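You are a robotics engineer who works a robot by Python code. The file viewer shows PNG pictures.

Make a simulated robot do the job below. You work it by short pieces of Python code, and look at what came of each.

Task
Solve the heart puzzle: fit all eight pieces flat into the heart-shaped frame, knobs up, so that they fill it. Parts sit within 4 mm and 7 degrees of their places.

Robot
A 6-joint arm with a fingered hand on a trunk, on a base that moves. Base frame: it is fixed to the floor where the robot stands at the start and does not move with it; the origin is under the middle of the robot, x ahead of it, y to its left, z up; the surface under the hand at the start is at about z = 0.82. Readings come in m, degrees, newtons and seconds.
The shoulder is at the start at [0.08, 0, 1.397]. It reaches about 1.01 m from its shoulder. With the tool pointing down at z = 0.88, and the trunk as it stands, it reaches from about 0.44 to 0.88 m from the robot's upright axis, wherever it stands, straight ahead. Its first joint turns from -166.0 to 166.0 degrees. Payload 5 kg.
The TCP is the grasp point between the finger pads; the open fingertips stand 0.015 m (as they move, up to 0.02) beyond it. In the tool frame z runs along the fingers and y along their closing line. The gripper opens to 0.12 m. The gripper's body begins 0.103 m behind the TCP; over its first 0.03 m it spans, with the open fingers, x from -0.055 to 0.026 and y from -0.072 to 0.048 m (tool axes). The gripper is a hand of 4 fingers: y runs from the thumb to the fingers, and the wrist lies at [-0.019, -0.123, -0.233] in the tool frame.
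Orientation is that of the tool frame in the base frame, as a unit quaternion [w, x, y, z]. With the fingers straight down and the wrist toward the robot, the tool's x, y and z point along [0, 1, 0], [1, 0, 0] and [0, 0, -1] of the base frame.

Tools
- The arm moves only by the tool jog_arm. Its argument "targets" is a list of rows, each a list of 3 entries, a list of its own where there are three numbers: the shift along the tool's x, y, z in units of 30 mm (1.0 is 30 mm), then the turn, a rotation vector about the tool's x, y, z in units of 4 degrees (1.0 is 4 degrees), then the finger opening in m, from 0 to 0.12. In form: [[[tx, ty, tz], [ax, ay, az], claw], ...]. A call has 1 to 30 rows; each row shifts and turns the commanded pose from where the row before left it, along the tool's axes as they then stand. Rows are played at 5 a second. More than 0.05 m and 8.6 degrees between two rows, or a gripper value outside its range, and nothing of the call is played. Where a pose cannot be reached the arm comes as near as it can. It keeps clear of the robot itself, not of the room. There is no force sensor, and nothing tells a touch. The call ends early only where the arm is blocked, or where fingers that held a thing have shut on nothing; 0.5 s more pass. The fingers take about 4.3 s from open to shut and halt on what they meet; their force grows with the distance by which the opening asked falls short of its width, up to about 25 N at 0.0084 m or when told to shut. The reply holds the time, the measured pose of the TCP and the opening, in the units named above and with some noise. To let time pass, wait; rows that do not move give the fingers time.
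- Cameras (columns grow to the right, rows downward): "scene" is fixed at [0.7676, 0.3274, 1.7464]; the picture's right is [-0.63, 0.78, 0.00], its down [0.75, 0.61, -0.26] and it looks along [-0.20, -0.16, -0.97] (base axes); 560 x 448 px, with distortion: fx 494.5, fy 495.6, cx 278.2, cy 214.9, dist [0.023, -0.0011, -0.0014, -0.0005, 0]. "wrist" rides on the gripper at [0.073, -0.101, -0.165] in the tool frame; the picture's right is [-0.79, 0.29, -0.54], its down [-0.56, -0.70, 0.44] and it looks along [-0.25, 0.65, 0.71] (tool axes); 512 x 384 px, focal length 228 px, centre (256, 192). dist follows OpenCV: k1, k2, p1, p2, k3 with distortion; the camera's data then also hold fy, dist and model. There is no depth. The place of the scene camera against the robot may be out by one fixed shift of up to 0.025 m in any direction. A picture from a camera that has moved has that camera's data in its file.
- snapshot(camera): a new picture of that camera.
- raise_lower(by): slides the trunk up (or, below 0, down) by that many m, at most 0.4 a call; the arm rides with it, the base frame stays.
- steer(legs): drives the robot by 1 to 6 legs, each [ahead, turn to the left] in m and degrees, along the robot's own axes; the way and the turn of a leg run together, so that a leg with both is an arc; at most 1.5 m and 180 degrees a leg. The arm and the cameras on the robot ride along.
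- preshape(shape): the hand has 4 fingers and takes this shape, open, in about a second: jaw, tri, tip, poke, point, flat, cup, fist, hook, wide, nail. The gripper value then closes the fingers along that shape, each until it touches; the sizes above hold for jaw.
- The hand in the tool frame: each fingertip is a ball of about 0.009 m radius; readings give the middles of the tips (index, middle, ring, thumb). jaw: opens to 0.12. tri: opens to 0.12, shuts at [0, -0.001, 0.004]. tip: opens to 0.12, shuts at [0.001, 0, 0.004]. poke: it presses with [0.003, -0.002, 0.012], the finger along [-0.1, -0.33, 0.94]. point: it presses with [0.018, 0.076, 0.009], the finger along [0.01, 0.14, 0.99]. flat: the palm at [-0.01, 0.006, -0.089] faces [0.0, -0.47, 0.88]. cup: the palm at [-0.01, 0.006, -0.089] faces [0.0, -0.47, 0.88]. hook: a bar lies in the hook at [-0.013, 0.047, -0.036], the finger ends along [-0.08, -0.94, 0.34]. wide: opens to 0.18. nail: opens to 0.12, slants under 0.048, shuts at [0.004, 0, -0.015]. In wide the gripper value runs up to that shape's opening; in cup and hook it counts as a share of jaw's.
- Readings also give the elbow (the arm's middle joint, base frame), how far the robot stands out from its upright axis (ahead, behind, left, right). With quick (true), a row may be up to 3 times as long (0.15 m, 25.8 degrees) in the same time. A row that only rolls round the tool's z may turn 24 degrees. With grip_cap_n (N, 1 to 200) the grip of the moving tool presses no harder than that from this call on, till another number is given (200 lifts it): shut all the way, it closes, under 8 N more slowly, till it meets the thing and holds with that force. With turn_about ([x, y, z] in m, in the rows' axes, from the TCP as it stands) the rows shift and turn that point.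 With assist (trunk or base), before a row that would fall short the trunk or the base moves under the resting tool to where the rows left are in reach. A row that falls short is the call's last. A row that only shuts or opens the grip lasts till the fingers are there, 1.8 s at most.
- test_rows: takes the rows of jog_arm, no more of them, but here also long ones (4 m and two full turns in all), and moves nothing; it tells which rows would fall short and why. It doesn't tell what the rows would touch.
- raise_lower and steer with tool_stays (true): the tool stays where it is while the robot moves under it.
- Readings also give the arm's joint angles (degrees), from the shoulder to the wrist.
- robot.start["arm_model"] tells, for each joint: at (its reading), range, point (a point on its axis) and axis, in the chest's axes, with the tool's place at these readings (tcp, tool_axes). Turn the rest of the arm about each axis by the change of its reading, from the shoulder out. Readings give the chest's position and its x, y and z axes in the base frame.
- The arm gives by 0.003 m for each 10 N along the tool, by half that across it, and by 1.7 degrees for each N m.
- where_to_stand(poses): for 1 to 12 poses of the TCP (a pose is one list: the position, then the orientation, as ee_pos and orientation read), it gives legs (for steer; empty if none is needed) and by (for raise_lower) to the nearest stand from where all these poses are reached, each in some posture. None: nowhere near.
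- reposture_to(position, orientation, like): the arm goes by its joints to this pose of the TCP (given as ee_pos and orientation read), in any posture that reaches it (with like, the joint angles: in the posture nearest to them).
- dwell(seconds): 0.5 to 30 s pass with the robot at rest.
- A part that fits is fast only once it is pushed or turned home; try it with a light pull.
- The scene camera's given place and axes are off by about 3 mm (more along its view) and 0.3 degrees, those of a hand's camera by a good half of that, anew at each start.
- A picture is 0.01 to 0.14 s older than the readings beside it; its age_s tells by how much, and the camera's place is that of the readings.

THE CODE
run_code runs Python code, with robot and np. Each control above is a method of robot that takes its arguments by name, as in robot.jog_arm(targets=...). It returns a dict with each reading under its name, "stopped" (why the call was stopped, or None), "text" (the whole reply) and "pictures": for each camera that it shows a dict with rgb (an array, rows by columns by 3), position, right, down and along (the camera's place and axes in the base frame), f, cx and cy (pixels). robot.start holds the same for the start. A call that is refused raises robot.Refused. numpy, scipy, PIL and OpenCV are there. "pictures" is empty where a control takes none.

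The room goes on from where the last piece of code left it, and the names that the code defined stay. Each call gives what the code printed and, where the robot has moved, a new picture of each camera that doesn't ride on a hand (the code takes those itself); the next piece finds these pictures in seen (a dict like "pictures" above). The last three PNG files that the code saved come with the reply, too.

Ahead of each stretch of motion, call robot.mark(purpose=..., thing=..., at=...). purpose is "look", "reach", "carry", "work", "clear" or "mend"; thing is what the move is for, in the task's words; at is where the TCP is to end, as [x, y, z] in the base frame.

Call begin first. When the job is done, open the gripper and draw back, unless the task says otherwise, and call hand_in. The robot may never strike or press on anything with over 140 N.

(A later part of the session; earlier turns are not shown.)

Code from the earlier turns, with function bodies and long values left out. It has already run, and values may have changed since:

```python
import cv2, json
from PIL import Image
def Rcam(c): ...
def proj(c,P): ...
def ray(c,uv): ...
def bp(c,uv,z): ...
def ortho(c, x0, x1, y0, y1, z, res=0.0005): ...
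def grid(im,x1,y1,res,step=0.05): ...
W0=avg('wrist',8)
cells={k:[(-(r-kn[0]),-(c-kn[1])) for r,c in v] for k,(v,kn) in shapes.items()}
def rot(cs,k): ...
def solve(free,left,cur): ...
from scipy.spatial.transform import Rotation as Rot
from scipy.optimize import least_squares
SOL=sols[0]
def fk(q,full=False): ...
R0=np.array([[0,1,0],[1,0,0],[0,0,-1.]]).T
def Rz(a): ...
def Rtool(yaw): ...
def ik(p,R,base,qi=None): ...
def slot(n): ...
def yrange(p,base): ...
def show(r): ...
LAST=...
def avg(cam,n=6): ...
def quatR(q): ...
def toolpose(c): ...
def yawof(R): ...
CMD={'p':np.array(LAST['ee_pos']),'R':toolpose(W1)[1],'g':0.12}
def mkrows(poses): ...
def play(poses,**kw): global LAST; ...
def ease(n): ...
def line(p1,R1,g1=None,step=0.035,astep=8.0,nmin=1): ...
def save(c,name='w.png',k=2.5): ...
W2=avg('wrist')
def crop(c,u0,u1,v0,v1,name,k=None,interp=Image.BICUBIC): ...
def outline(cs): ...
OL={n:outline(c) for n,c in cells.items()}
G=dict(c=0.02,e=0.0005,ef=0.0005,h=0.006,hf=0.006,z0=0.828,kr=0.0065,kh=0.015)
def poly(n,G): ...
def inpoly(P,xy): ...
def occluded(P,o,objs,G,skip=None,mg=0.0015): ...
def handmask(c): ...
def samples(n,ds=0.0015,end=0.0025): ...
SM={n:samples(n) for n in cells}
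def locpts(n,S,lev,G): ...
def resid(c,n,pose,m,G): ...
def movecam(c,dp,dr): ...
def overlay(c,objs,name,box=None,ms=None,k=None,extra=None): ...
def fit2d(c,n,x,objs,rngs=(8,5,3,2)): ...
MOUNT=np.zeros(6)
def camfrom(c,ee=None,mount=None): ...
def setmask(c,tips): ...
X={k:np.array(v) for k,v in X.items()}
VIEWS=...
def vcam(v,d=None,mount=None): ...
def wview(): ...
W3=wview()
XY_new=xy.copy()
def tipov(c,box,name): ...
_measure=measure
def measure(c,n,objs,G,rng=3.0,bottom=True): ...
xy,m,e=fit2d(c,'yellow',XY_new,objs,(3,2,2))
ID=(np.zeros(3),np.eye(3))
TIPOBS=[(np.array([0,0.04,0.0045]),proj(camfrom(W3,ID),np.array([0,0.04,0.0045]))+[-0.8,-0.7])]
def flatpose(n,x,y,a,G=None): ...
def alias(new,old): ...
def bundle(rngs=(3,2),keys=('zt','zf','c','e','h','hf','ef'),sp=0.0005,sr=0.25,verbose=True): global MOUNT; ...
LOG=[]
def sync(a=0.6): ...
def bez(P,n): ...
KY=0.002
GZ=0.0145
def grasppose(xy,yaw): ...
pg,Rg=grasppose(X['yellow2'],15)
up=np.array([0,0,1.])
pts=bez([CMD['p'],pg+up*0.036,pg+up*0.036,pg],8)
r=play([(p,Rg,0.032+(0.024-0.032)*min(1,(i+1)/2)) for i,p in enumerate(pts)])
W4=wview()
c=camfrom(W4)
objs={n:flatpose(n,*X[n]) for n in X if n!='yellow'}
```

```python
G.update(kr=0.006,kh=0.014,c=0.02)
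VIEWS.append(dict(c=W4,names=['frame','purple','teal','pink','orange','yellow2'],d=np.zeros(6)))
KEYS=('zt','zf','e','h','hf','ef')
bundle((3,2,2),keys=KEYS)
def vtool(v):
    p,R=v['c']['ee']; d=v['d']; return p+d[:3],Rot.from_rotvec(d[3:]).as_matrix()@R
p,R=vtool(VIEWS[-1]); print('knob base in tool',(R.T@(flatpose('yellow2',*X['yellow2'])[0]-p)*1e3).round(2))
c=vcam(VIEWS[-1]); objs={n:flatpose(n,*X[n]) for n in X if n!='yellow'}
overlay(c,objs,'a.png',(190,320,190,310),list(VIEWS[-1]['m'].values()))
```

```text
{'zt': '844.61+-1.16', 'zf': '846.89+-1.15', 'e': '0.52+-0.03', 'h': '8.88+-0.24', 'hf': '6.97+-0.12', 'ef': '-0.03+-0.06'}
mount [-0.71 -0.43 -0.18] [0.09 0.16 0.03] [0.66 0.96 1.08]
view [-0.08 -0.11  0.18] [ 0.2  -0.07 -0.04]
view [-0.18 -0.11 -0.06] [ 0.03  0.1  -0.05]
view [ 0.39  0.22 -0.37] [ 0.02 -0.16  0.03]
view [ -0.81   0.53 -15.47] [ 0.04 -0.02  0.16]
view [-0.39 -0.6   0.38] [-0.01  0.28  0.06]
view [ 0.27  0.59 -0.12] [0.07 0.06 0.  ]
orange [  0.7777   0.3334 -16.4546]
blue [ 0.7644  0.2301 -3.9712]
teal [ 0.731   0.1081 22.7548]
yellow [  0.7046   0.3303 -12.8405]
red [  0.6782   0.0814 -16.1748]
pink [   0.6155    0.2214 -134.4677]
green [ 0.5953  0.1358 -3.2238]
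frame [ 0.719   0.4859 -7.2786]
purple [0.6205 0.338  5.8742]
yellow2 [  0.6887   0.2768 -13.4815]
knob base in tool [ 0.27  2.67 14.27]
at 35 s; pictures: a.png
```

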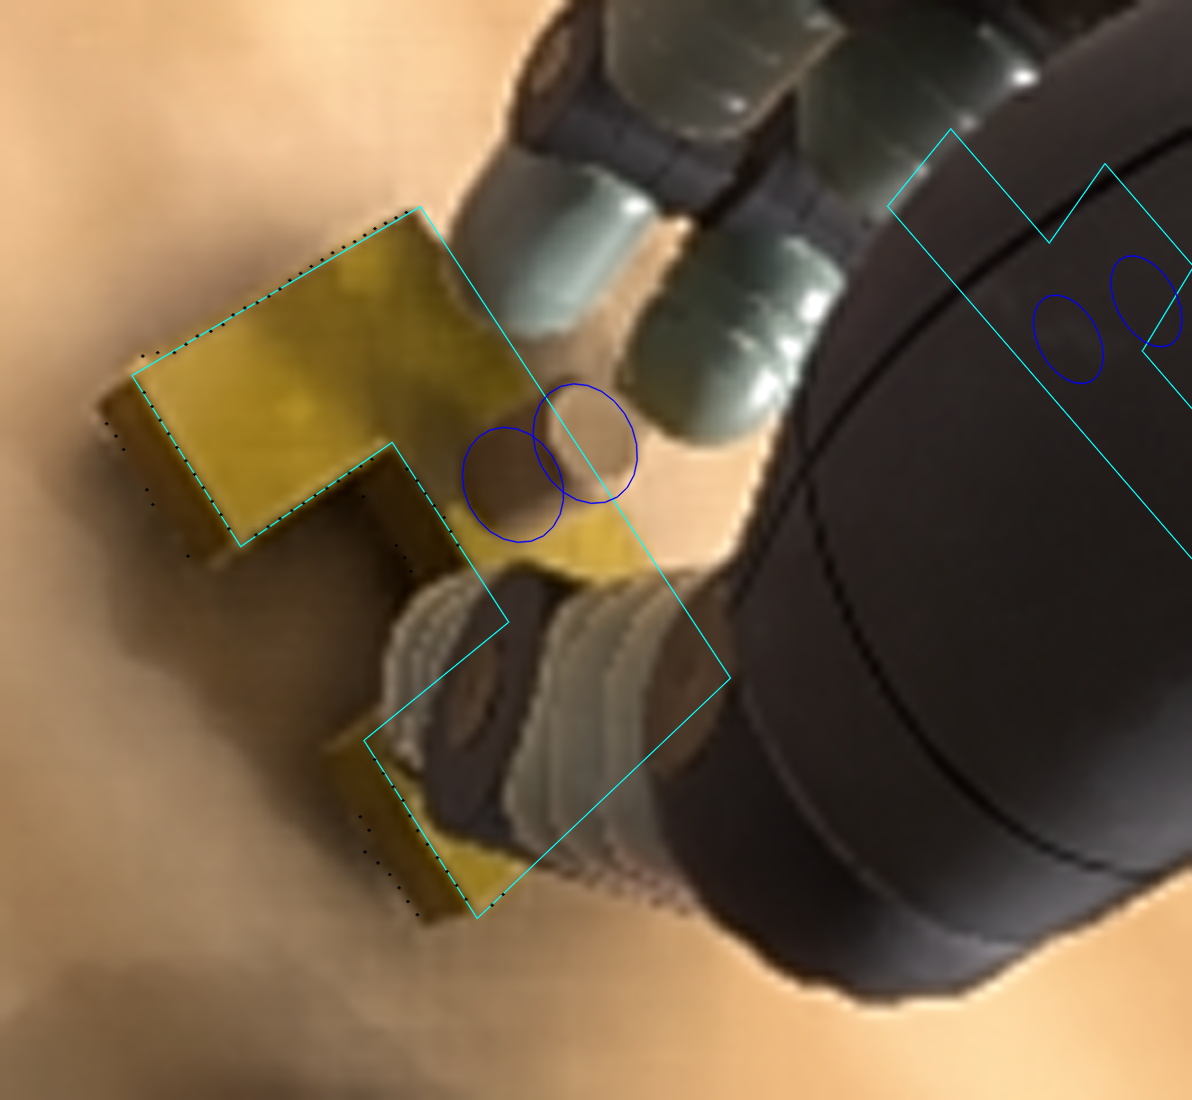

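```python
r=play([(CMD['p'],CMD['R'],0.0)],grip_cap_n=8); print(r['text'])
W5=wview(); c=camfrom(W5,vtool(VIEWS[-1]))
overlay(c,objs,'a.png',(190,320,190,310))
```

```text
t 37.1 pos [0.6859, 0.2752, 0.8594] err mm [-0.8 -1.3  0.4] rot err [0.16 0.02 0.27] gap 0.0033 q [35.2, -0.3, 0.0, 101.5, 23.8, -72.5, -40.6] chest [0.1495, 0.3627, 1.4715]
clock: 37.1
ee_pos: [0.6859, 0.2752, 0.8594]
orientation: [-0.001, 0.607, 0.795, 0.001]
finger_gap: 0.0033
shape: tri
fingertips: [[0.012, 0.0096, 0.0051], [-0.0106, 0.0101, 0.0052], [-0.0331, -0.0084, -0.0709], [0.0006, -0.0112, 0.0028]]
joint angles: [35.2, -0.3, 0.0, 101.5, 23.8, -72.5, -40.6]
elbow: [0.2623, 0.3631, 1.065]
joints allow a turn about the tool's z of: [140.0, -90.0]
trunk travel left (down, up): [-0.75, 0.09]
robot x, y, heading: [0.1465, 0.3591, 11.2]
stands out: [0.571, 0.296, 0.338, 0.338]
chest position: [0.1495, 0.3627, 1.4715]
chest axes: [[0.9812, 0.193, 0.0], [-0.193, 0.9812, 0.0], [0.0, 0.0, 1.0]]
at 37 s; pictures: scene, a.png
```

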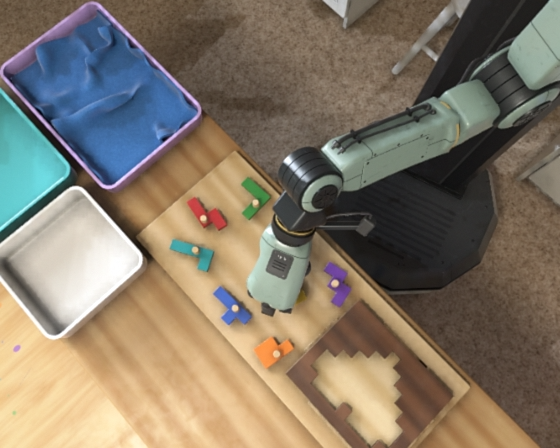

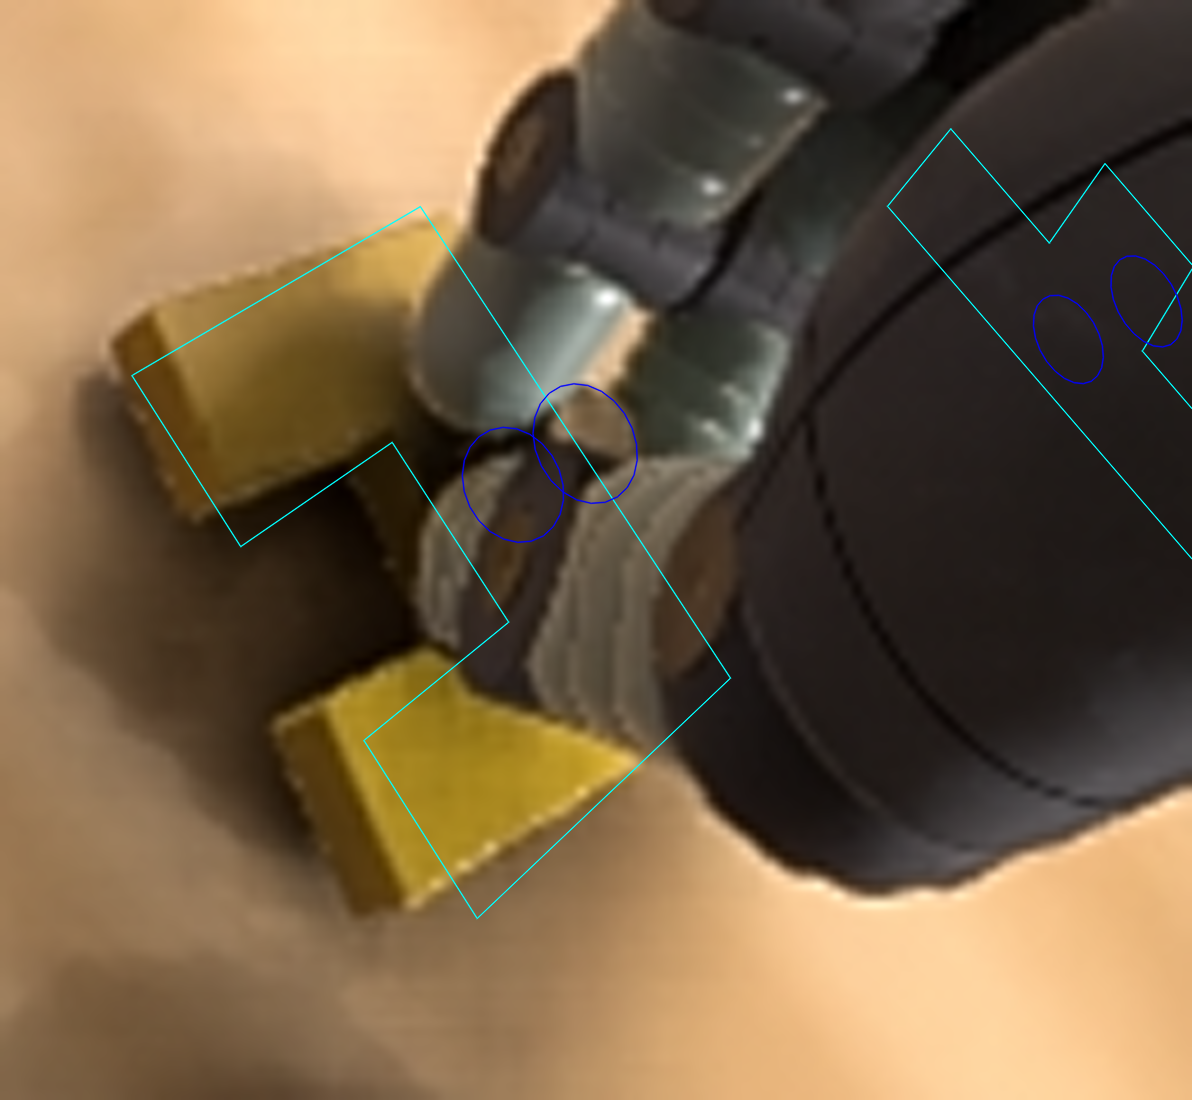

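```python
def pose6(x): return (np.array(x[:3]),Rot.from_rotvec([x[3],x[4],0]).as_matrix()@Rz(np.degrees(x[5])))
def unpose(P):
    p,R=P; z=R[:,2]; ax=np.cross([0,0,1],z); s=np.linalg.norm(ax); rv=ax/max(s,1e-9)*np.arcsin(min(s,1))
    M=Rot.from_rotvec(-rv).as_matrix()@R; return np.r_[p,rv[:2],np.arctan2(M[1,0],M[0,0])]
def fmt(x): return 'xyz %s tilt %s yaw %.2f'%((np.array(x[:3])*1e3).round(2),np.degrees(x[3:5]).round(2),np.degrees(x[5]))
def fit6(c,n,x,objs,prior=None,rngs=(5,3,2,2)):
    x=np.array(x,float); objs=dict(objs)
    for rng in rngs:
        objs[n]=pose6(x); m=measure(c,n,objs,G,rng,bottom=rng<3.5)
        if m is None: return x,None,0,None
        def f(x):
            r=resid(c,n,pose6(x),m,G)/(rng/8); r=np.sign(r)*np.sqrt(np.log1p(r*r))*m[:,9]*0.45
            return np.r_[r,prior(x)] if prior else r
        r=least_squares(f,x,x_scale=[1e-3]*3+[0.02]*3,max_nfev=20); x=r.x
    sc=(np.exp(-0.5*(resid(c,n,pose6(x),m,G)/0.4)**2)*m[:,9]).sum()
    return x,m,sc,np.sqrt(np.diag(np.linalg.pinv(r.jac.T@r.jac)))
k=1100/120
pix=np.array([[155,312],[110,345],[200,522],[325,706],[273,722],[405,905],[358,918],[632,765],[442,215]])/k+[190-.5,190-.5]
e=.0005
L=np.array([[-.03+e,.03-e,0],[-.03+e,.03-e,-.008],[-.03+e,.01+e,-.008],[-.03+e,-.01-e,0],[-.03+e,-.01-e,-.008],[-.03+e,-.03+e,0],[-.03+e,-.03+e,-.008],[.008,-.03+e,0],[.01-e,.03-e,0]])
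x0=unpose(objs['yellow2'])
rr=least_squares(lambda x:(proj(c,L@pose6(x)[1].T+x[:3])-pix).ravel(),x0,x_scale=[1e-3]*3+[0.02]*3); print(fmt(x0)); print(fmt(rr.x),rr.fun.round(1))
x,m,sc,sd=fit6(c,'yellow2',rr.x,objs,rngs=(3,2,2)); print(fmt(x),sc,fmt(sd))
p,R=vtool(VIEWS[-1]); print('in tool',(R.T@(x[:3]-p)*1e3).round(2),'tilt about tool axes',np.degrees(R.T@np.r_[x[3:5],0]).round(1))
overlay(c,{'yellow2':pose6(x)},'a.png',(190,320,190,310),[m])
```

```text
xyz [688.65 276.82 844.61] tilt [0. 0.] yaw -13.48
xyz [688.37 276.5  838.35] tilt [7.88 9.07] yaw -22.97 [ 1.  -0.2  0.9 -0.8 -1.1 -0.2 -0.1  0.3 -0.1  0.7 -0.1  0.3 -0.9  0.5  1.3 -2.1 -0.9  1.5]
xyz [686.51 277.47 844.96] tilt [3.58 5.26] yaw -22.80 61.70993596422733 xyz [0.45 0.22 0.9 ] tilt [1.45 1.53] yaw 0.67
in tool [ 1.46  0.78 13.92] tilt about tool axes [4.1 4.8 0. ]
at 37 s; pictures: a.png
```

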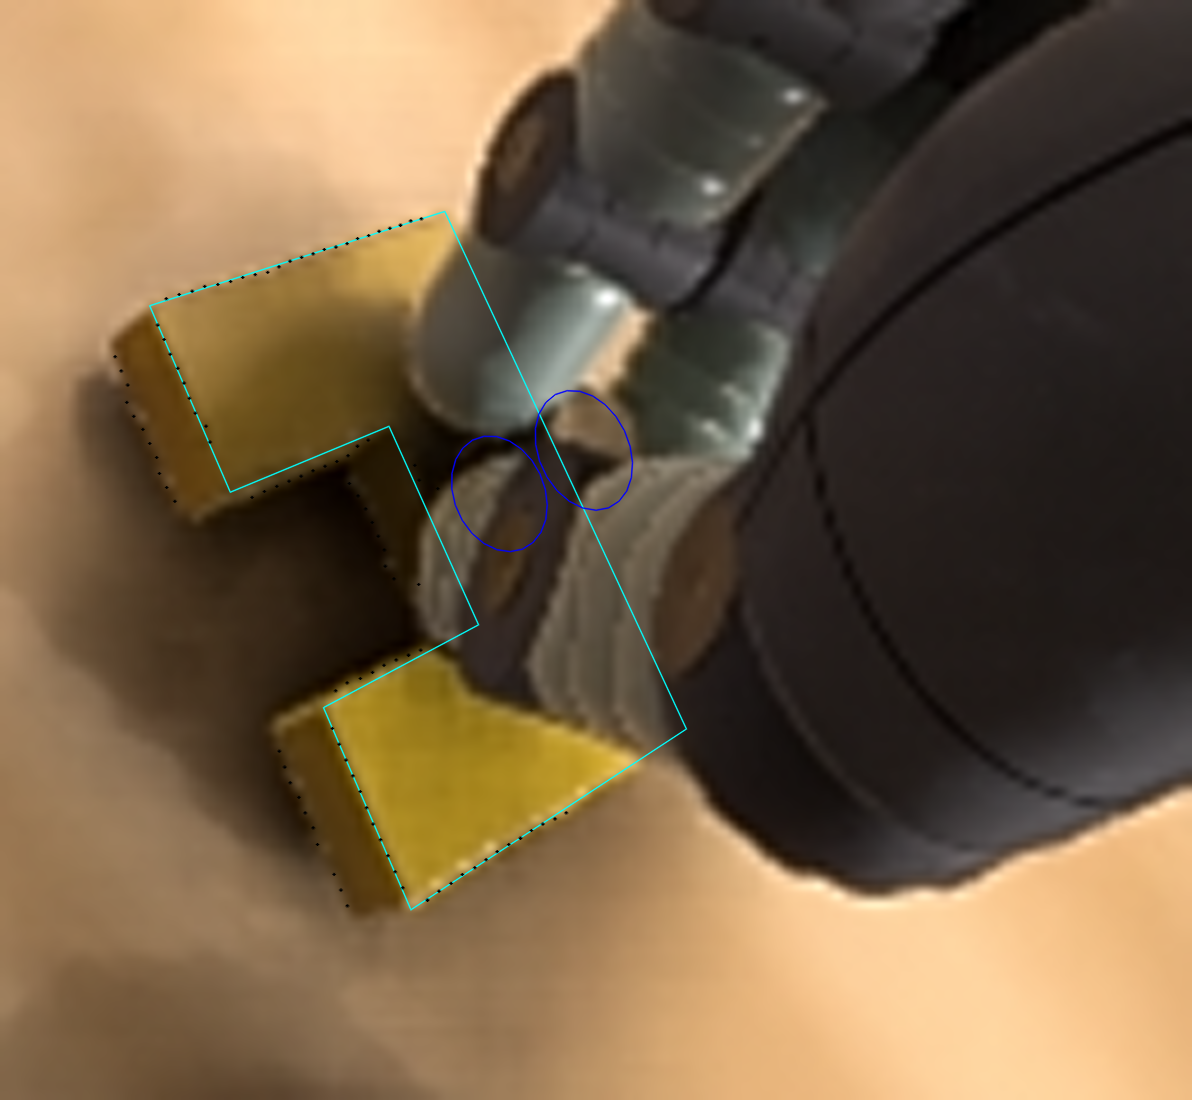

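```python
def slotpose(n,off=(0,0,0)):
    o,k=SOL[n]; F=X['frame']; xy=F[:2]+Rz(F[2])[:2,:2]@(np.array(o)*0.02+np.array(off[:2]))
    return np.array([*xy,G['zf']+ZP]),Rz(F[2]+90*k+off[2])
ZP=0.0017
def inv(A): return (-A[1].T@A[0],A[1].T)
def mul(A,B): return (A[0]+A[1]@B[0],A[1]@B[1])
def tiltyaw(R):
    x=unpose((np.zeros(3),R@R0.T)); return x[3:5],np.degrees(x[5])
def arc(p1,R1,zc,g=None,yaw1=None,v=0.028,rise=0.02,fall=0.012,gdelay=0.0):
    # straight up, rounded corner, across, rounded corner, straight down; turn while across
    p0,Ra=CMD['p'].copy(),CMD['R']; g0=CMD['g']; g=g0 if g is None else g
    t0,y0=tiltyaw(Ra); t1,y1=tiltyaw(R1); y1=y1 if yaw1 is None else y1+360*round((yaw1-y1)/360)
    a=p0+up*rise; b=p1+up*fall; d=(p1-p0)*[1,1,0]; D=np.linalg.norm(d); d/=D; rr=min(0.035,D/2)
    A=np.r_[p0[:2],zc]; B=np.r_[p1[:2],zc]; t=np.linspace(0,1,40)[:,None]
    q=lambda P0,P1,P2:(1-t)**2*P0+2*t*(1-t)*P1+t*t*P2
    C=np.vstack([p0+(a-p0)*t,q(a,A,A+d*rr),A+d*rr+d*(D-2*rr)*t,q(B-d*rr,B,b),b+(p1-b)*t])
    u=np.clip((C-p0)@d/D,0,1)
    ds=np.linalg.norm(np.diff(C,axis=0),axis=1); L=np.r_[0,np.cumsum(ds)]
    vm=np.minimum(v,0.007+0.35*np.minimum(L,L[-1]-L))[1:]
    T=np.r_[0,np.cumsum(np.maximum(ds/vm,np.abs(np.diff(u))*abs(y1-y0)/7.9)+1e-9)]; n=int(np.ceil(T[-1])); out=[]
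    for s in np.linspace(0,T[-1],n+1)[1:]:
        p=np.array([np.interp(s,T,C[:,k]) for k in range(3)]); w=np.interp(s,T,u)
        out.append((p,pose6([0,0,0,*(t0+(t1-t0)*w),np.radians(y0+(y1-y0)*w)])[1]@R0,g0 if w<=gdelay else g))
    return out
INH=mul(inv(vtool(VIEWS[-1])),pose6([0.6862,0.2777,0.8458,np.radians(0.0),np.radians(4),np.radians(-22.8)]))
sp,sR=slotpose('yellow'); pt,Rt=mul((sp+up*0.012,sR),inv(INH)); print(pt,tiltyaw(Rt))
robot.mark(purpose='carry',thing='yellow piece',at=(pt-up*0.012).tolist())
CMD['p']=CMD['p']+0.7*(np.array(LAST['ee_pos'])-CMD['p'])*[1,1,0]
P=arc(pt,Rt,0.897); print(len(P))
r=play(P,grip_cap_n=4); print(r['fingertips'])
W6=wview(); c=camfrom(W6)
objs={n:flatpose(n,*X[n]) for n in X if n[:6]!='yellow'}; objs['yellow']=mul(W6['ee'],INH)
overlay(c,objs,'w.png'); overlay(c,objs,'a.png',(190,320,190,310))
```

```text
[0.75068441 0.41917738 0.87363556] (array([ 0.02212215, -0.06487156]), np.float64(30.80527815966362))
11
t 39.7 pos [0.7485, 0.421, 0.8741] err mm [-2.2  1.8  0.5] rot err [-0.02  0.11  0.06] gap 0.0045 q [17.1, 4.8, 0.0, 96.6, 24.3, -68.4, -39.4] chest [0.1495, 0.3627, 1.4715]
[[0.0107, 0.0092, 0.0042], [-0.0106, 0.0101, 0.0052], [-0.0332, -0.0067, -0.0734], [0.0006, -0.0118, 0.0025]]
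at 40 s; pictures: scene, w.png, a.png
```

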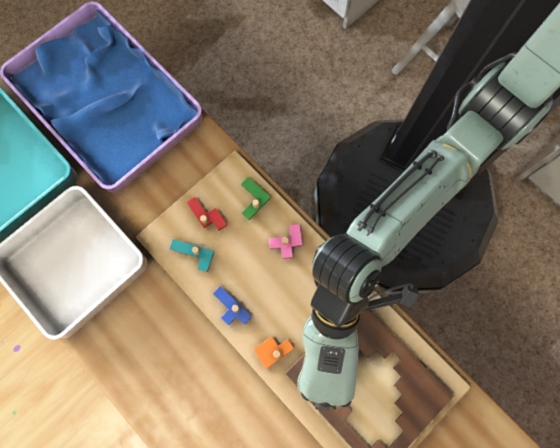

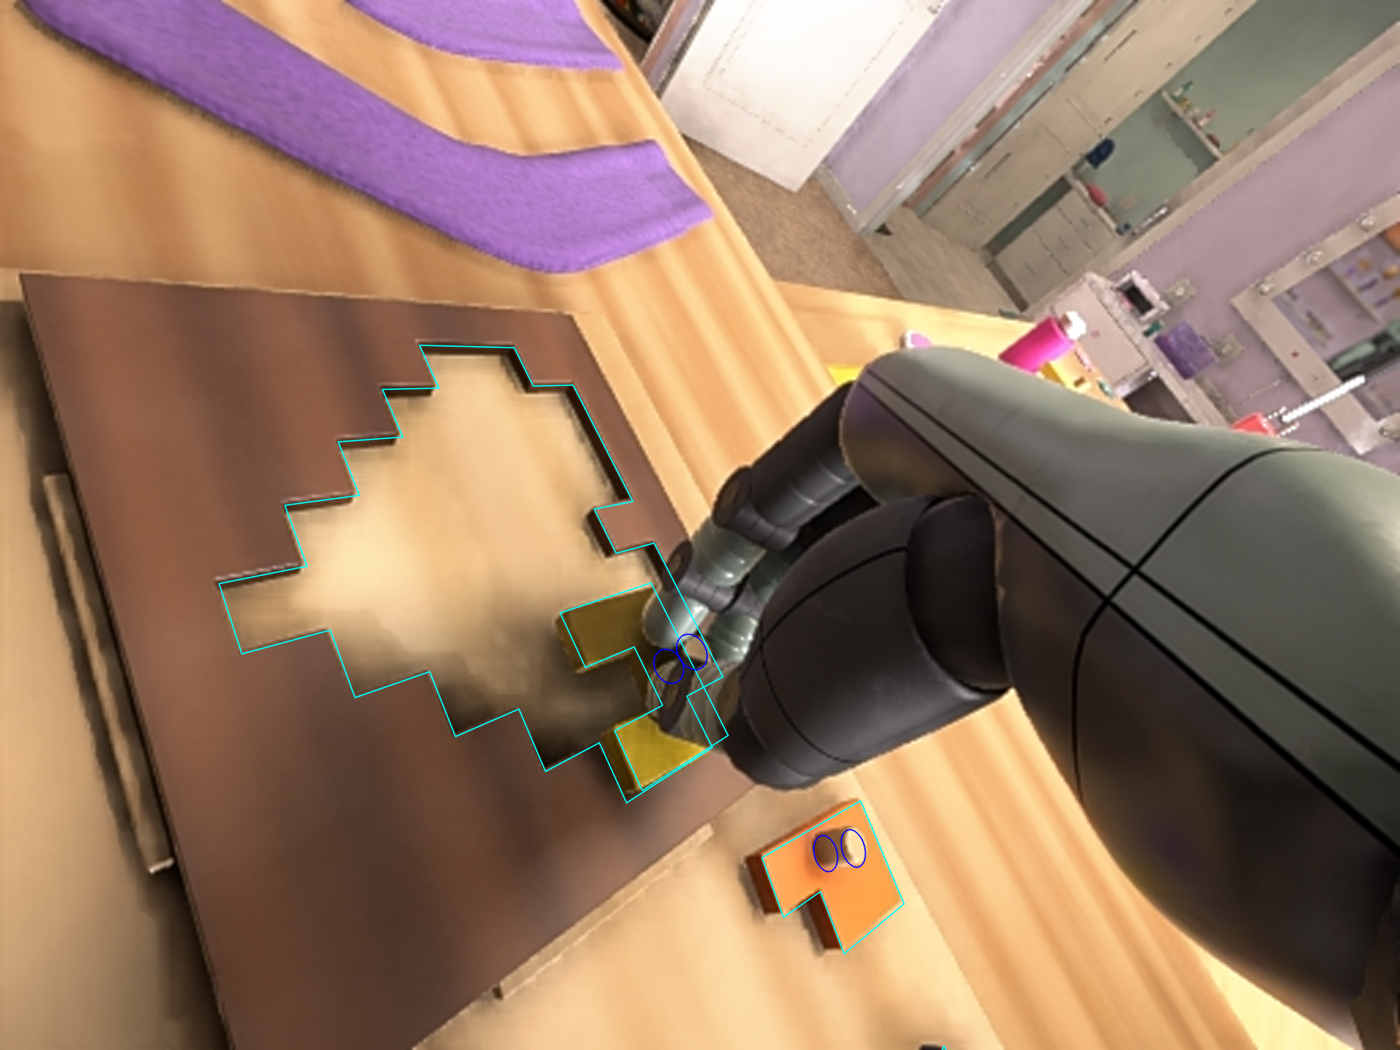

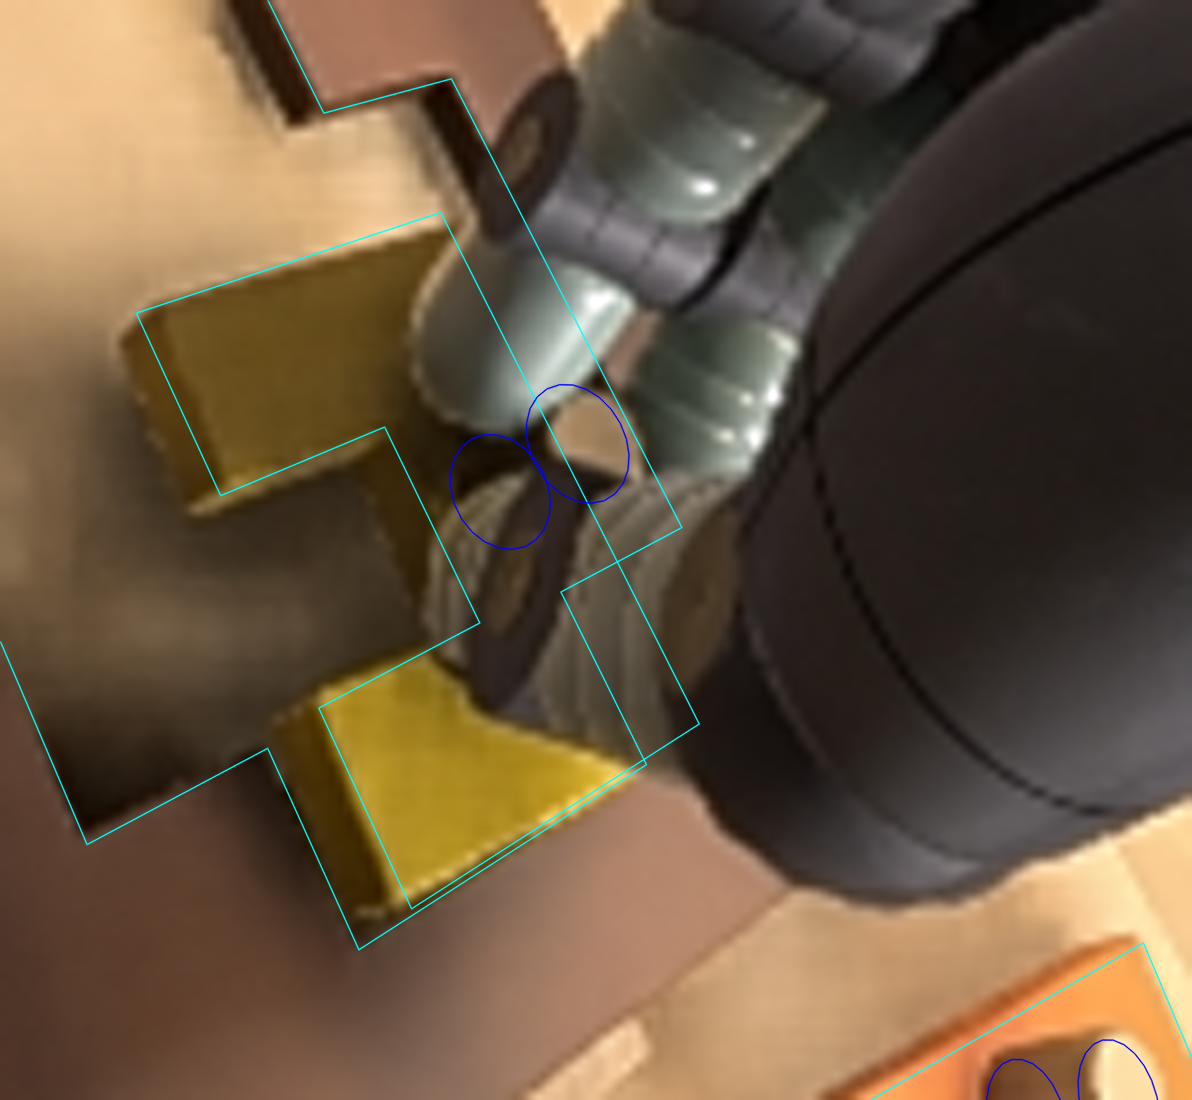

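```python
from scipy.special import ndtr
PH=dict(sig=0.55,gam=1.0)
def edgelines(c,n,pose,G):
    pl=poly(n,G); h=G['hf'] if n=='frame' else G['h']; p,R=pose
    T=proj(c,np.c_[pl,np.zeros(len(pl))]@R.T+p); B=proj(c,np.c_[pl,np.full(len(pl),-h)]@R.T+p); return T,B
def sdist(U,i,px,sg):
    a,b=U[i],U[(i+1)%len(U)]; t=(b-a)/np.linalg.norm(b-a); return sg*((px-a)@np.array([-t[1],t[0]]))
def bands(c,n,objs,G,w=2.2,seg=14):
    T,B=edgelines(c,n,objs[n],G); H,W=c['rgb'].shape[:2]; sg=-1 if n=='frame' else 1; M=handmask(c); out=[]; p,R=objs[n]; o=np.array(c['position'])
    pl=poly(n,G); h=G['hf'] if n=='frame' else G['h']; nv=len(pl)
    if ((np.c_[pl,np.zeros(nv)]@R.T+p-o)@Rcam(c)[2]).min()<0.03: return out
    for i in range(nv):
        j=(i+1)%nv; Q=np.array([T[i],T[j],B[i],B[j]]); lo=np.maximum(np.floor(Q.min(0)-4),1).astype(int); hi=np.minimum(np.ceil(Q.max(0)+4),[W-2,H-2]).astype(int)
        if (hi<=lo).any(): continue
        px=np.stack(np.meshgrid(np.arange(lo[0],hi[0]+1),np.arange(lo[1],hi[1]+1)),-1).reshape(-1,2)
        dt=sdist(T,i,px,sg); db=sdist(B,i,px,sg)
        ok=(dt>-w)&(np.minimum(dt,db)<w)&~M[px[:,1],px[:,0]]
        px,dt,db=px[ok],dt[ok],db[ok]
        if len(px)<15: continue
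        d=ray(c,px)@R; ol=(o-p)@R
        wd=dt-db; lev=np.where(wd>0.05,np.clip(dt/np.maximum(wd,0.05),0,1),0)
        Pl=ol+d*((-lev*h-ol[2])/d[:,2])[:,None]
        e=pl[j]-pl[i]; L=np.linalg.norm(e); s=(Pl[:,:2]-pl[i])@e/L; mpp=L/np.linalg.norm(T[j]-T[i])
        ok=(s>1.8*mpp)&(s<L-1.8*mpp)
        nr=np.r_[OL[n][2][i]*sg,0]
        for ds in(-1.8*mpp,0,1.8*mpp): ok&=~occluded((Pl+nr*2e-4+np.r_[e/L*ds,0])@R.T+p,o,objs,G,skip=n)
        px,s=px[ok],s[ok]/mpp
        if len(px)<15: continue
        ns=max(1,int(round(np.ptp(s)/seg))); ed=np.linspace(s.min()-1e-6,s.max()+1e-6,ns+1)
        for a,b in zip(ed[:-1],ed[1:]):
            k=(s>a)&(s<=b)
            if k.sum()>=15: out.append(dict(i=i,px=px[k].astype(float),s=(s[k]-(a+b)/2)/seg,I=255*(np.maximum(c['rgb'][px[k,1],px[k,0]],0)/255)**PH['gam'],w=1.0))
    return out
def bandres(c,n,pose,bs,G):
    T,B=edgelines(c,n,pose,G); sg=-1 if n=='frame' else 1; out=[]; sig=c.get('sig',PH['sig'])
    for b in bs:
        dt=sdist(T,b['i'],b['px'],sg); db=np.minimum(dt,sdist(B,b['i'],b['px'],sg))
        a=1-ndtr(dt/sig); g=ndtr(db/sig); m=1-a-g; s=b['s']
        A=np.c_[a,m,g,a*s,m*s,g*s,g*db/3]
        Lm=np.array([[0.7,-1,0,0,0,0,0],[0,0,0,1,0,0,0],[0,0,0,0,1,0,0],[0,0,0,0,0,1,0],[0,0,0,0,0,0,3]])*0.2
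        co=np.linalg.solve(A.T@A+Lm.T@Lm+1e-6*np.eye(7),A.T@b['I'])
        out.append(np.r_[(A@co-b['I']).ravel(),(Lm@co).ravel()]*b['w'])
    return out
def weigh(c,n,pose,bs,G,floor=0.15):
    # weight each band so that it stands for an edge position good to (floor px + its own misfit)
    for b in bs: b['w']=1.0
    r0=bandres(c,n,pose,bs,G); k='ef' if n=='frame' else 'e'; mpp=np.linalg.norm(pose[0]-c['position'])/c['f']
    g=dict(G); g[k]+=0.1*mpp; r1=bandres(c,n,pose,bs,g)
    for b,a,a1 in zip(bs,r0,r1):
        Jn=np.linalg.norm(a1-a)/0.1+1e-6; sd=np.hypot(floor,0.5*np.linalg.norm(a)/Jn); b['w']=1/(Jn*sd); b['sd']=sd; b['off']=-(a@(a1-a)/0.1)/Jn**2
def pfit6(c,n,x,objs,prior=None,it=3,G_=None):
    g=G_ or G; x=np.array(x,float); objs=dict(objs)
    for _ in range(it):
        objs[n]=pose6(x); bs=bands(c,n,objs,g); weigh(c,n,objs[n],bs,g)
        sc=np.array([1e-3]*3+[0.02]*3); xb=x.copy()
        f=lambda y:np.concatenate(bandres(c,n,pose6(xb+y*sc),bs,g)+([prior(xb+y*sc)] if prior else []))
        r=least_squares(f,np.zeros(6),method='lm',max_nfev=100); x=xb+r.x*sc
    return x,bs,np.sqrt(np.diag(np.linalg.pinv(r.jac.T@r.jac)))*sc,r.cost
G.update(h=0.008,hf=0.006)
# choose blur and size from flat pieces
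for gam in(0.7,1.0,1.5,2.2):
  for sig in(0.4,0.55):
    PH.update(gam=gam,sig=sig); items=[]
    for v in (VIEWS[2],VIEWS[4],VIEWS[5]):
        c=vcam(v); oo={n:flatpose(n,*X[n]) for n in v['names']}
        for n in v['names']:
            bs=bands(c,n,oo,G)
            if len(bs)>6: weigh(c,n,oo[n],bs,G); items.append((c,n,bs))
    def f(y):
        g=dict(G); g.update(e=y[0]*1e-3,h=y[1]*1e-3,ef=y[2]*1e-3,hf=y[3]*1e-3,zt=G['zt']+y[4]*1e-3,zf=G['zf']+y[5]*1e-3)
        return np.concatenate([np.concatenate(bandres(c,n,flatpose(n,*X[n],g),bs,g)) for c,n,bs in items])
    r=least_squares(f,[0.5,8,0,6,0,0],method='lm',max_nfev=40); print(gam,sig,r.x.round(2),round(r.cost,1),np.mean([b['sd'] for _,_,bs in items for b in bs]).round(3),np.median([b['sd'] for _,_,bs in items for b in bs]).round(3))
```

```text
0.7 0.4 [ 0.58  8.55 -0.06  6.84 -0.03 -0.04] 260.2 0.288 0.262
0.7 0.55 [ 0.57  8.52 -0.09  6.86  0.   -0.04] 301.7 0.335 0.308
1.0 0.4 [ 0.59  8.78 -0.04  7.    0.04  0.01] 252.8 0.286 0.262
1.0 0.55 [ 0.57  8.78 -0.07  7.03  0.08  0.01] 295.8 0.333 0.304
1.5 0.4 [ 0.6   9.04 -0.01  7.21  0.14  0.08] 246.9 0.29 0.257
1.5 0.55 [ 0.58  9.07 -0.04  7.25  0.19  0.08] 291.5 0.339 0.301
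2.2 0.4 [0.61 9.29 0.02 7.43 0.23 0.16] 245.7 0.303 0.262
2.2 0.55 [ 0.6   9.35 -0.01  7.49  0.3   0.17] 290.7 0.355 0.31
at 40 s; pictures: none, as the robot has not moved
```

```python
PH.update(gam=1.0,sig=0.4); G.update(h=0.0088,hf=0.007,e=0.00058,ef=-0.00004)
for vi in (2,4,5):
    v=VIEWS[vi]; c=vcam(v); oo={n:flatpose(n,*X[n]) for n in v['names']}
    for n in v['names']:
        if len(bands(c,n,oo,G))<7: continue
        x0=unpose(oo[n]); x,bs,sd,cost=pfit6(c,n,x0,oo,it=2); print(vi,n,fmt(x-x0),'| sd',fmt(sd),len(bs),round(cost,1))
objs={n:flatpose(n,*X[n]) for n in X if n[:6]!='yellow'}; objs['yellow']=mul(W6['ee'],INH)
VIEWS.append(dict(c=W6,names=['frame','orange'],d=np.zeros(6),occ={'yellow':objs['yellow']}))
bundle((3,2),keys=('zt','zf'))
c=vcam(VIEWS[-1]); TL=vtool(VIEWS[-1])
def axisat(P,TL,z=0.0042):
    p,R=mul(inv(TL),P); return p+R[:,2]*(z-p[2])/R[2,2],p[2]
x,m,sc,sd=fit6(c,'yellow',unpose(mul(TL,INH)),objs,rngs=(3,2,2)); print(fmt(x))
x,bs,sd,cost=pfit6(c,'yellow',x,objs); print(fmt(x),'| sd',fmt(sd),len(bs),cost,axisat(pose6(x),TL)); print([(b['i'],round(b['sd'],2),round(b['off'],2)) for b in bs])
print('slot',fmt(unpose(slotpose('yellow'))))
def bright(c,g=0.7):
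    c=dict(c); c['rgb']=255*(np.clip(c['rgb'],0,255)/255)**g; return c
def bot(P): return (P[0]-P[1][:,2]*G['h'],P[1])
overlay(bright(c),{'yellow':pose6(x)},'a.png',(195,285,205,300))
xY=x
```

```text
2 orange xyz [-0.09  0.    0.26] tilt [ 1.55 -0.53] yaw 0.87 | sd xyz [1.33 0.78 2.36] tilt [1.24 1.17] yaw 0.60 9 8.9
2 blue xyz [-0.62  0.24  1.15] tilt [-0.58  0.69] yaw -0.18 | sd xyz [1.12 0.35 2.19] tilt [1.59 1.18] yaw 0.82 12 14.6
2 yellow xyz [-0.64 -0.51  1.68] tilt [0.13 0.25] yaw 0.15 | sd xyz [0.53 0.71 1.85] tilt [0.92 1.32] yaw 0.37 16 18.2
2 red xyz [ 0.98 -2.11 -4.36] tilt [-1.28 -0.54] yaw -0.40 | sd xyz [0.57 1.29 2.89] tilt [1.36 1.48] yaw 0.31 11 8.6
2 pink xyz [-0.04  0.15  1.27] tilt [-3.91  0.69] yaw 0.08 | sd xyz [0.14 0.1  0.84] tilt [1.75 2.06] yaw 0.22 20 18.7
2 frame xyz [ 1.26  1.56 -2.88] tilt [ 0.08 -0.67] yaw -0.00 | sd xyz [3.78 4.22 7.59] tilt [2.34 1.55] yaw 0.77 9 4.5
4 frame xyz [ 0.02  0.09 -0.03] tilt [-0.08 -0.05] yaw -0.02 | sd xyz [0.2  0.19 0.31] tilt [0.09 0.12] yaw 0.06 37 41.6
4 purple xyz [ 0.21 -0.38 -1.44] tilt [2.68 4.96] yaw -0.61 | sd xyz [0.11 0.12 0.77] tilt [0.98 1.12] yaw 0.27 17 21.3
4 teal xyz [ 3.89 -6.04 -5.3 ] tilt [-0.9   0.28] yaw -0.46 | sd xyz [1.27 2.26 1.91] tilt [0.5  0.86] yaw 0.42 11 11.0
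4 yellow2 xyz [ 0.    0.72 -0.14] tilt [1.94 0.65] yaw 0.54 | sd xyz [0.78 0.97 2.04] tilt [1.37 1.09] yaw 0.53 11 14.6
5 frame xyz [-0.01  0.07 -0.06] tilt [-0.12 -0.09] yaw -0.09 | sd xyz [0.19 0.2  0.21] tilt [0.06 0.07] yaw 0.07 40 39.7
5 purple xyz [ 0.67  0.23 -2.24] tilt [-0.12 -1.88] yaw -0.15 | sd xyz [0.16 0.13 0.74] tilt [1.08 1.11] yaw 0.21 21 25.4
5 pink xyz [ 0.59 -0.58 -1.58] tilt [ 1.16 -1.12] yaw 0.35 | sd xyz [0.43 0.8  1.64] tilt [0.76 1.15] yaw 0.29 14 16.4
{'zt': '845.38+-0.98', 'zf': '847.95+-0.97'}
mount [-0.44 -1.08 -0.91] [0.11 0.16 0.02] [0.59 0.82 0.94]
view [-0.03 -0.02  0.15] [ 0.21 -0.08 -0.03]
view [-0.14 -0.03 -0.09] [ 0.03  0.1  -0.05]
view [ 0.37  0.2  -0.37] [ 0.04 -0.17  0.06]
view [ -1.51   0.79 -14.76] [ 0.05 -0.01  0.19]
view [-0.55 -0.46  0.5 ] [0.02 0.25 0.09]
view [ 0.17  0.75 -0.02] [0.1  0.04 0.04]
view [ 0.18 -0.45 -0.15] [-0.1   0.07 -0.08]
orange [  0.7768   0.3339 -15.9976]
blue [ 0.7636  0.2305 -3.9238]
teal [ 0.7303  0.1085 22.8342]
yellow [  0.7038   0.3306 -12.8064]
red [  0.6776   0.0818 -16.1848]
pink [   0.6147    0.2216 -134.4975]
green [ 0.5947  0.1361 -3.254 ]
frame [ 0.7179  0.4861 -7.2558]
purple [0.6197 0.3383 5.8882]
yellow2 [  0.6878   0.2771 -13.4623]
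xyz [748.95 421.35 861.43] tilt [-0.75 -0.66] yaw -10.89
xyz [748.79 421.37 862.  ] tilt [-1.8  -1.34] yaw -11.16 | sd xyz [0.96 0.22 1.71] tilt [1.82 1.67] yaw 0.71 8 10.566906489164664 (array([0.00101091, 0.00021164, 0.0042    ]), np.float64(0.011954678076014358))
[(0, np.float64(0.41), np.float64(-0.25)), (2, np.float64(0.22), np.float64(-0.05)), (2, np.float64(0.17), np.float64(0.01)), (3, np.float64(0.46), np.float64(0.22)), (4, np.float64(0.25), np.float64(-0.13)), (5, np.float64(0.7), np.float64(-0.29)), (6, np.float64(0.28), np.float64(-0.24)), (7, np.float64(0.21), np.float64(-0.01))]
slot xyz [750.   421.49 849.65] tilt [0. 0.] yaw -7.26
at 40 s; pictures: a.png
```

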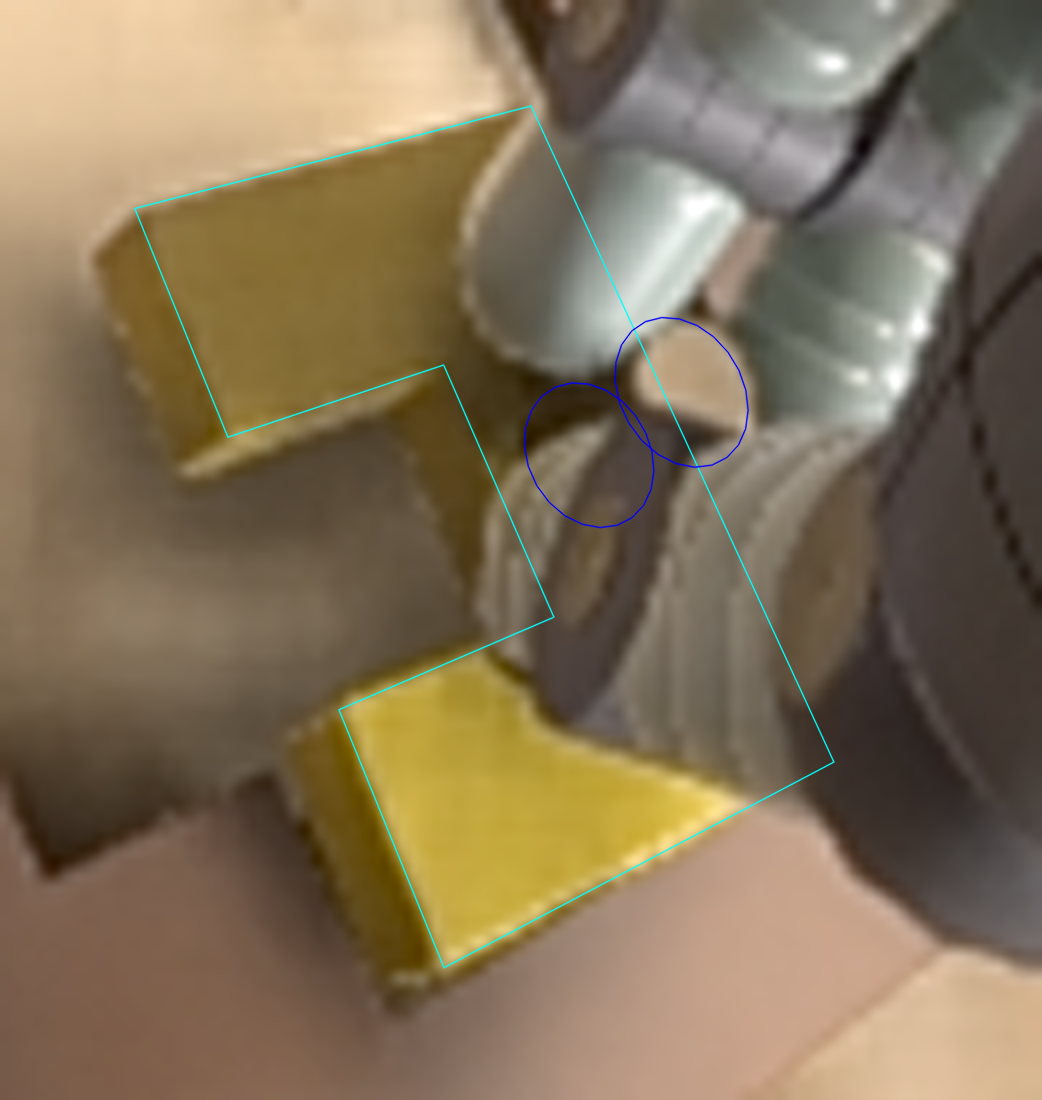

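```python
def locate(c,objs,names=('frame',),d0=None,sp=0.001,sr=0.25):
    v=dict(c=c,d=np.zeros(6) if d0 is None else d0.copy(),names=list(names),occ={n:objs[n] for n in objs if n not in names}); sc=np.array([sp]*3+[np.radians(sr)]*3)
    for rng in(4,3):
        cc=vcam(v); ms={n:measure(cc,n,objs,G,rng,rng<3.5) for n in names}
        def f(y):
            cc=vcam(v,y*sc); out=[y]
            for n,m in ms.items():
                if m is not None: r=resid(cc,n,objs[n],m,G)/(rng/8); out.append(np.sign(r)*np.sqrt(np.log1p(r*r))*m[:,9]*0.4)
            return np.concatenate(out)
        v['d']=least_squares(f,v['d']/sc,max_nfev=20).x*sc
    for _ in range(2):
        cc=vcam(v); B={n:bands(cc,n,objs,G) for n in names}
        for n in B: weigh(cc,n,objs[n],B[n],G)
        db=v['d'].copy()
        def f(y):
            cc=vcam(v,db+y*sc); return np.concatenate([y+db/sc]+[r for n in B for r in bandres(cc,n,objs[n],B[n],G)])
        r=least_squares(f,np.zeros(6),method='lm',max_nfev=80); v['d']=db+r.x*sc
    sd=np.sqrt(np.diag(np.linalg.pinv(r.jac.T@r.jac)))*sc
    print('locate d',(v['d'][:3]*1e3).round(2),np.degrees(v['d'][3:]).round(2),'sd',(sd[:3]*1e3).round(2),'bands',{n:len(B[n]) for n in B},'cost',round(r.cost,1))
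    return v
def handprior(TL,ax,z,sa=0.0006,sz=0.0005,Rin=None,st=3):
    def pr(x):
        a,zz=axisat(pose6(x),TL); out=[(a[:2]-ax)/sa,[(zz-z)/sz]]
        if Rin is not None: out.append((pose6(x)[1][:,2]-(TL[1]@Rin)[:,2])[:2]/np.radians(st))
        return np.concatenate(out)
    return pr
def rel(n,P,off=(0,0,0)):
    sp,sR=slotpose(n,off); F=Rz(X['frame'][2]); x=unpose((F.T@(P[0]-sp),F.T@P[1]@sR.T@F)); return x
def goal(TL,INH,P):
    # commanded tool pose that brings the held piece to P
    pt,Rt=mul(P,inv(INH)); return CMD['p']+(pt-TL[0]),Rt@TL[1].T@CMD['R']
objs={n:flatpose(n,*X[n]) for n in X if n[:6]!='yellow'}; objs['yellow']=pose6(xY)
v=locate(W6,objs); c=vcam(v); TL=vtool(v)
x,bs,sd,cost=pfit6(c,'yellow',xY,objs,handprior(TL,[0.0005,0.0013],0.0128)); print(fmt(rel('yellow',pose6(x))),'| sd',fmt(sd),cost,axisat(pose6(x),TL))
x[3:5]*=0.6
INH=mul(inv(TL),pose6(x))
sp,sR=slotpose('yellow'); p1,R1=goal(TL,INH,(sp+up*0.009,sR)); print((p1-CMD['p'])*1e3,tiltyaw(R1))
r=play(line(p1,R1,nmin=3)); print(r['fingertips'])
W7=wview(); objs['yellow']=mul(W7['ee'],INH); v=locate(W7,objs,d0=v['d']); c=vcam(v); TL=vtool(v)
print('rigid',fmt(rel('yellow',mul(TL,INH))))
x,bs,sd,cost=pfit6(c,'yellow',unpose(mul(TL,INH)),objs,handprior(TL,[0.0005,0.0013],0.0128)); print('fit',fmt(rel('yellow',pose6(x))),cost,axisat(pose6(x),TL))
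overlay(bright(c),{'yellow':pose6(x)},'a.png',(195,285,205,300),extra={'frame':objs['frame']})
```

```text
locate d [ 0.27 -0.53 -0.3 ] [-0.04  0.09 -0.05] sd [0.14 0.12 0.29] bands {'frame': 37} cost 50.3
xyz [-0.19 -0.13 11.27] tilt [-1.32 -2.36] yaw -3.86 | sd xyz [0.49 0.18 0.45] tilt [1.01 1.67] yaw 0.49 10.838961876384666 (array([0.00070097, 0.00092572, 0.0042    ]), np.float64(0.012935619506605156))
[ 0.57598271 -0.16411777 -2.26882792] (array([ 0.04172779, -0.03938499]), np.float64(34.6202205782924))
t 40.5 pos [0.7497, 0.4194, 0.8713] err mm [-1.6  0.4 -0.1] rot err [-0.07  0.01 -0.21] gap 0.0045 q [18.3, 6.6, 0.0, 94.2, 27.3, -71.1, -43.5] chest [0.1499, 0.3626, 1.4715]
[[0.0107, 0.0092, 0.0042], [-0.0106, 0.0101, 0.0052], [-0.0332, -0.0067, -0.0734], [0.0006, -0.0118, 0.0025]]
locate d [0.41 0.69 0.01] [-0.02  0.04 -0.02] sd [0.13 0.12 0.28] bands {'frame': 37} cost 48.8
rigid xyz [ 0.82 -0.12  8.78] tilt [ 0.   -0.14] yaw -0.25
fit xyz [ 1.04 -0.12  8.83] tilt [-0.64 -2.28] yaw -0.37 10.823830940887449 (array([0.00069251, 0.00097504, 0.0042    ]), np.float64(0.012895783735367816))
at 41 s; pictures: scene, a.png
```

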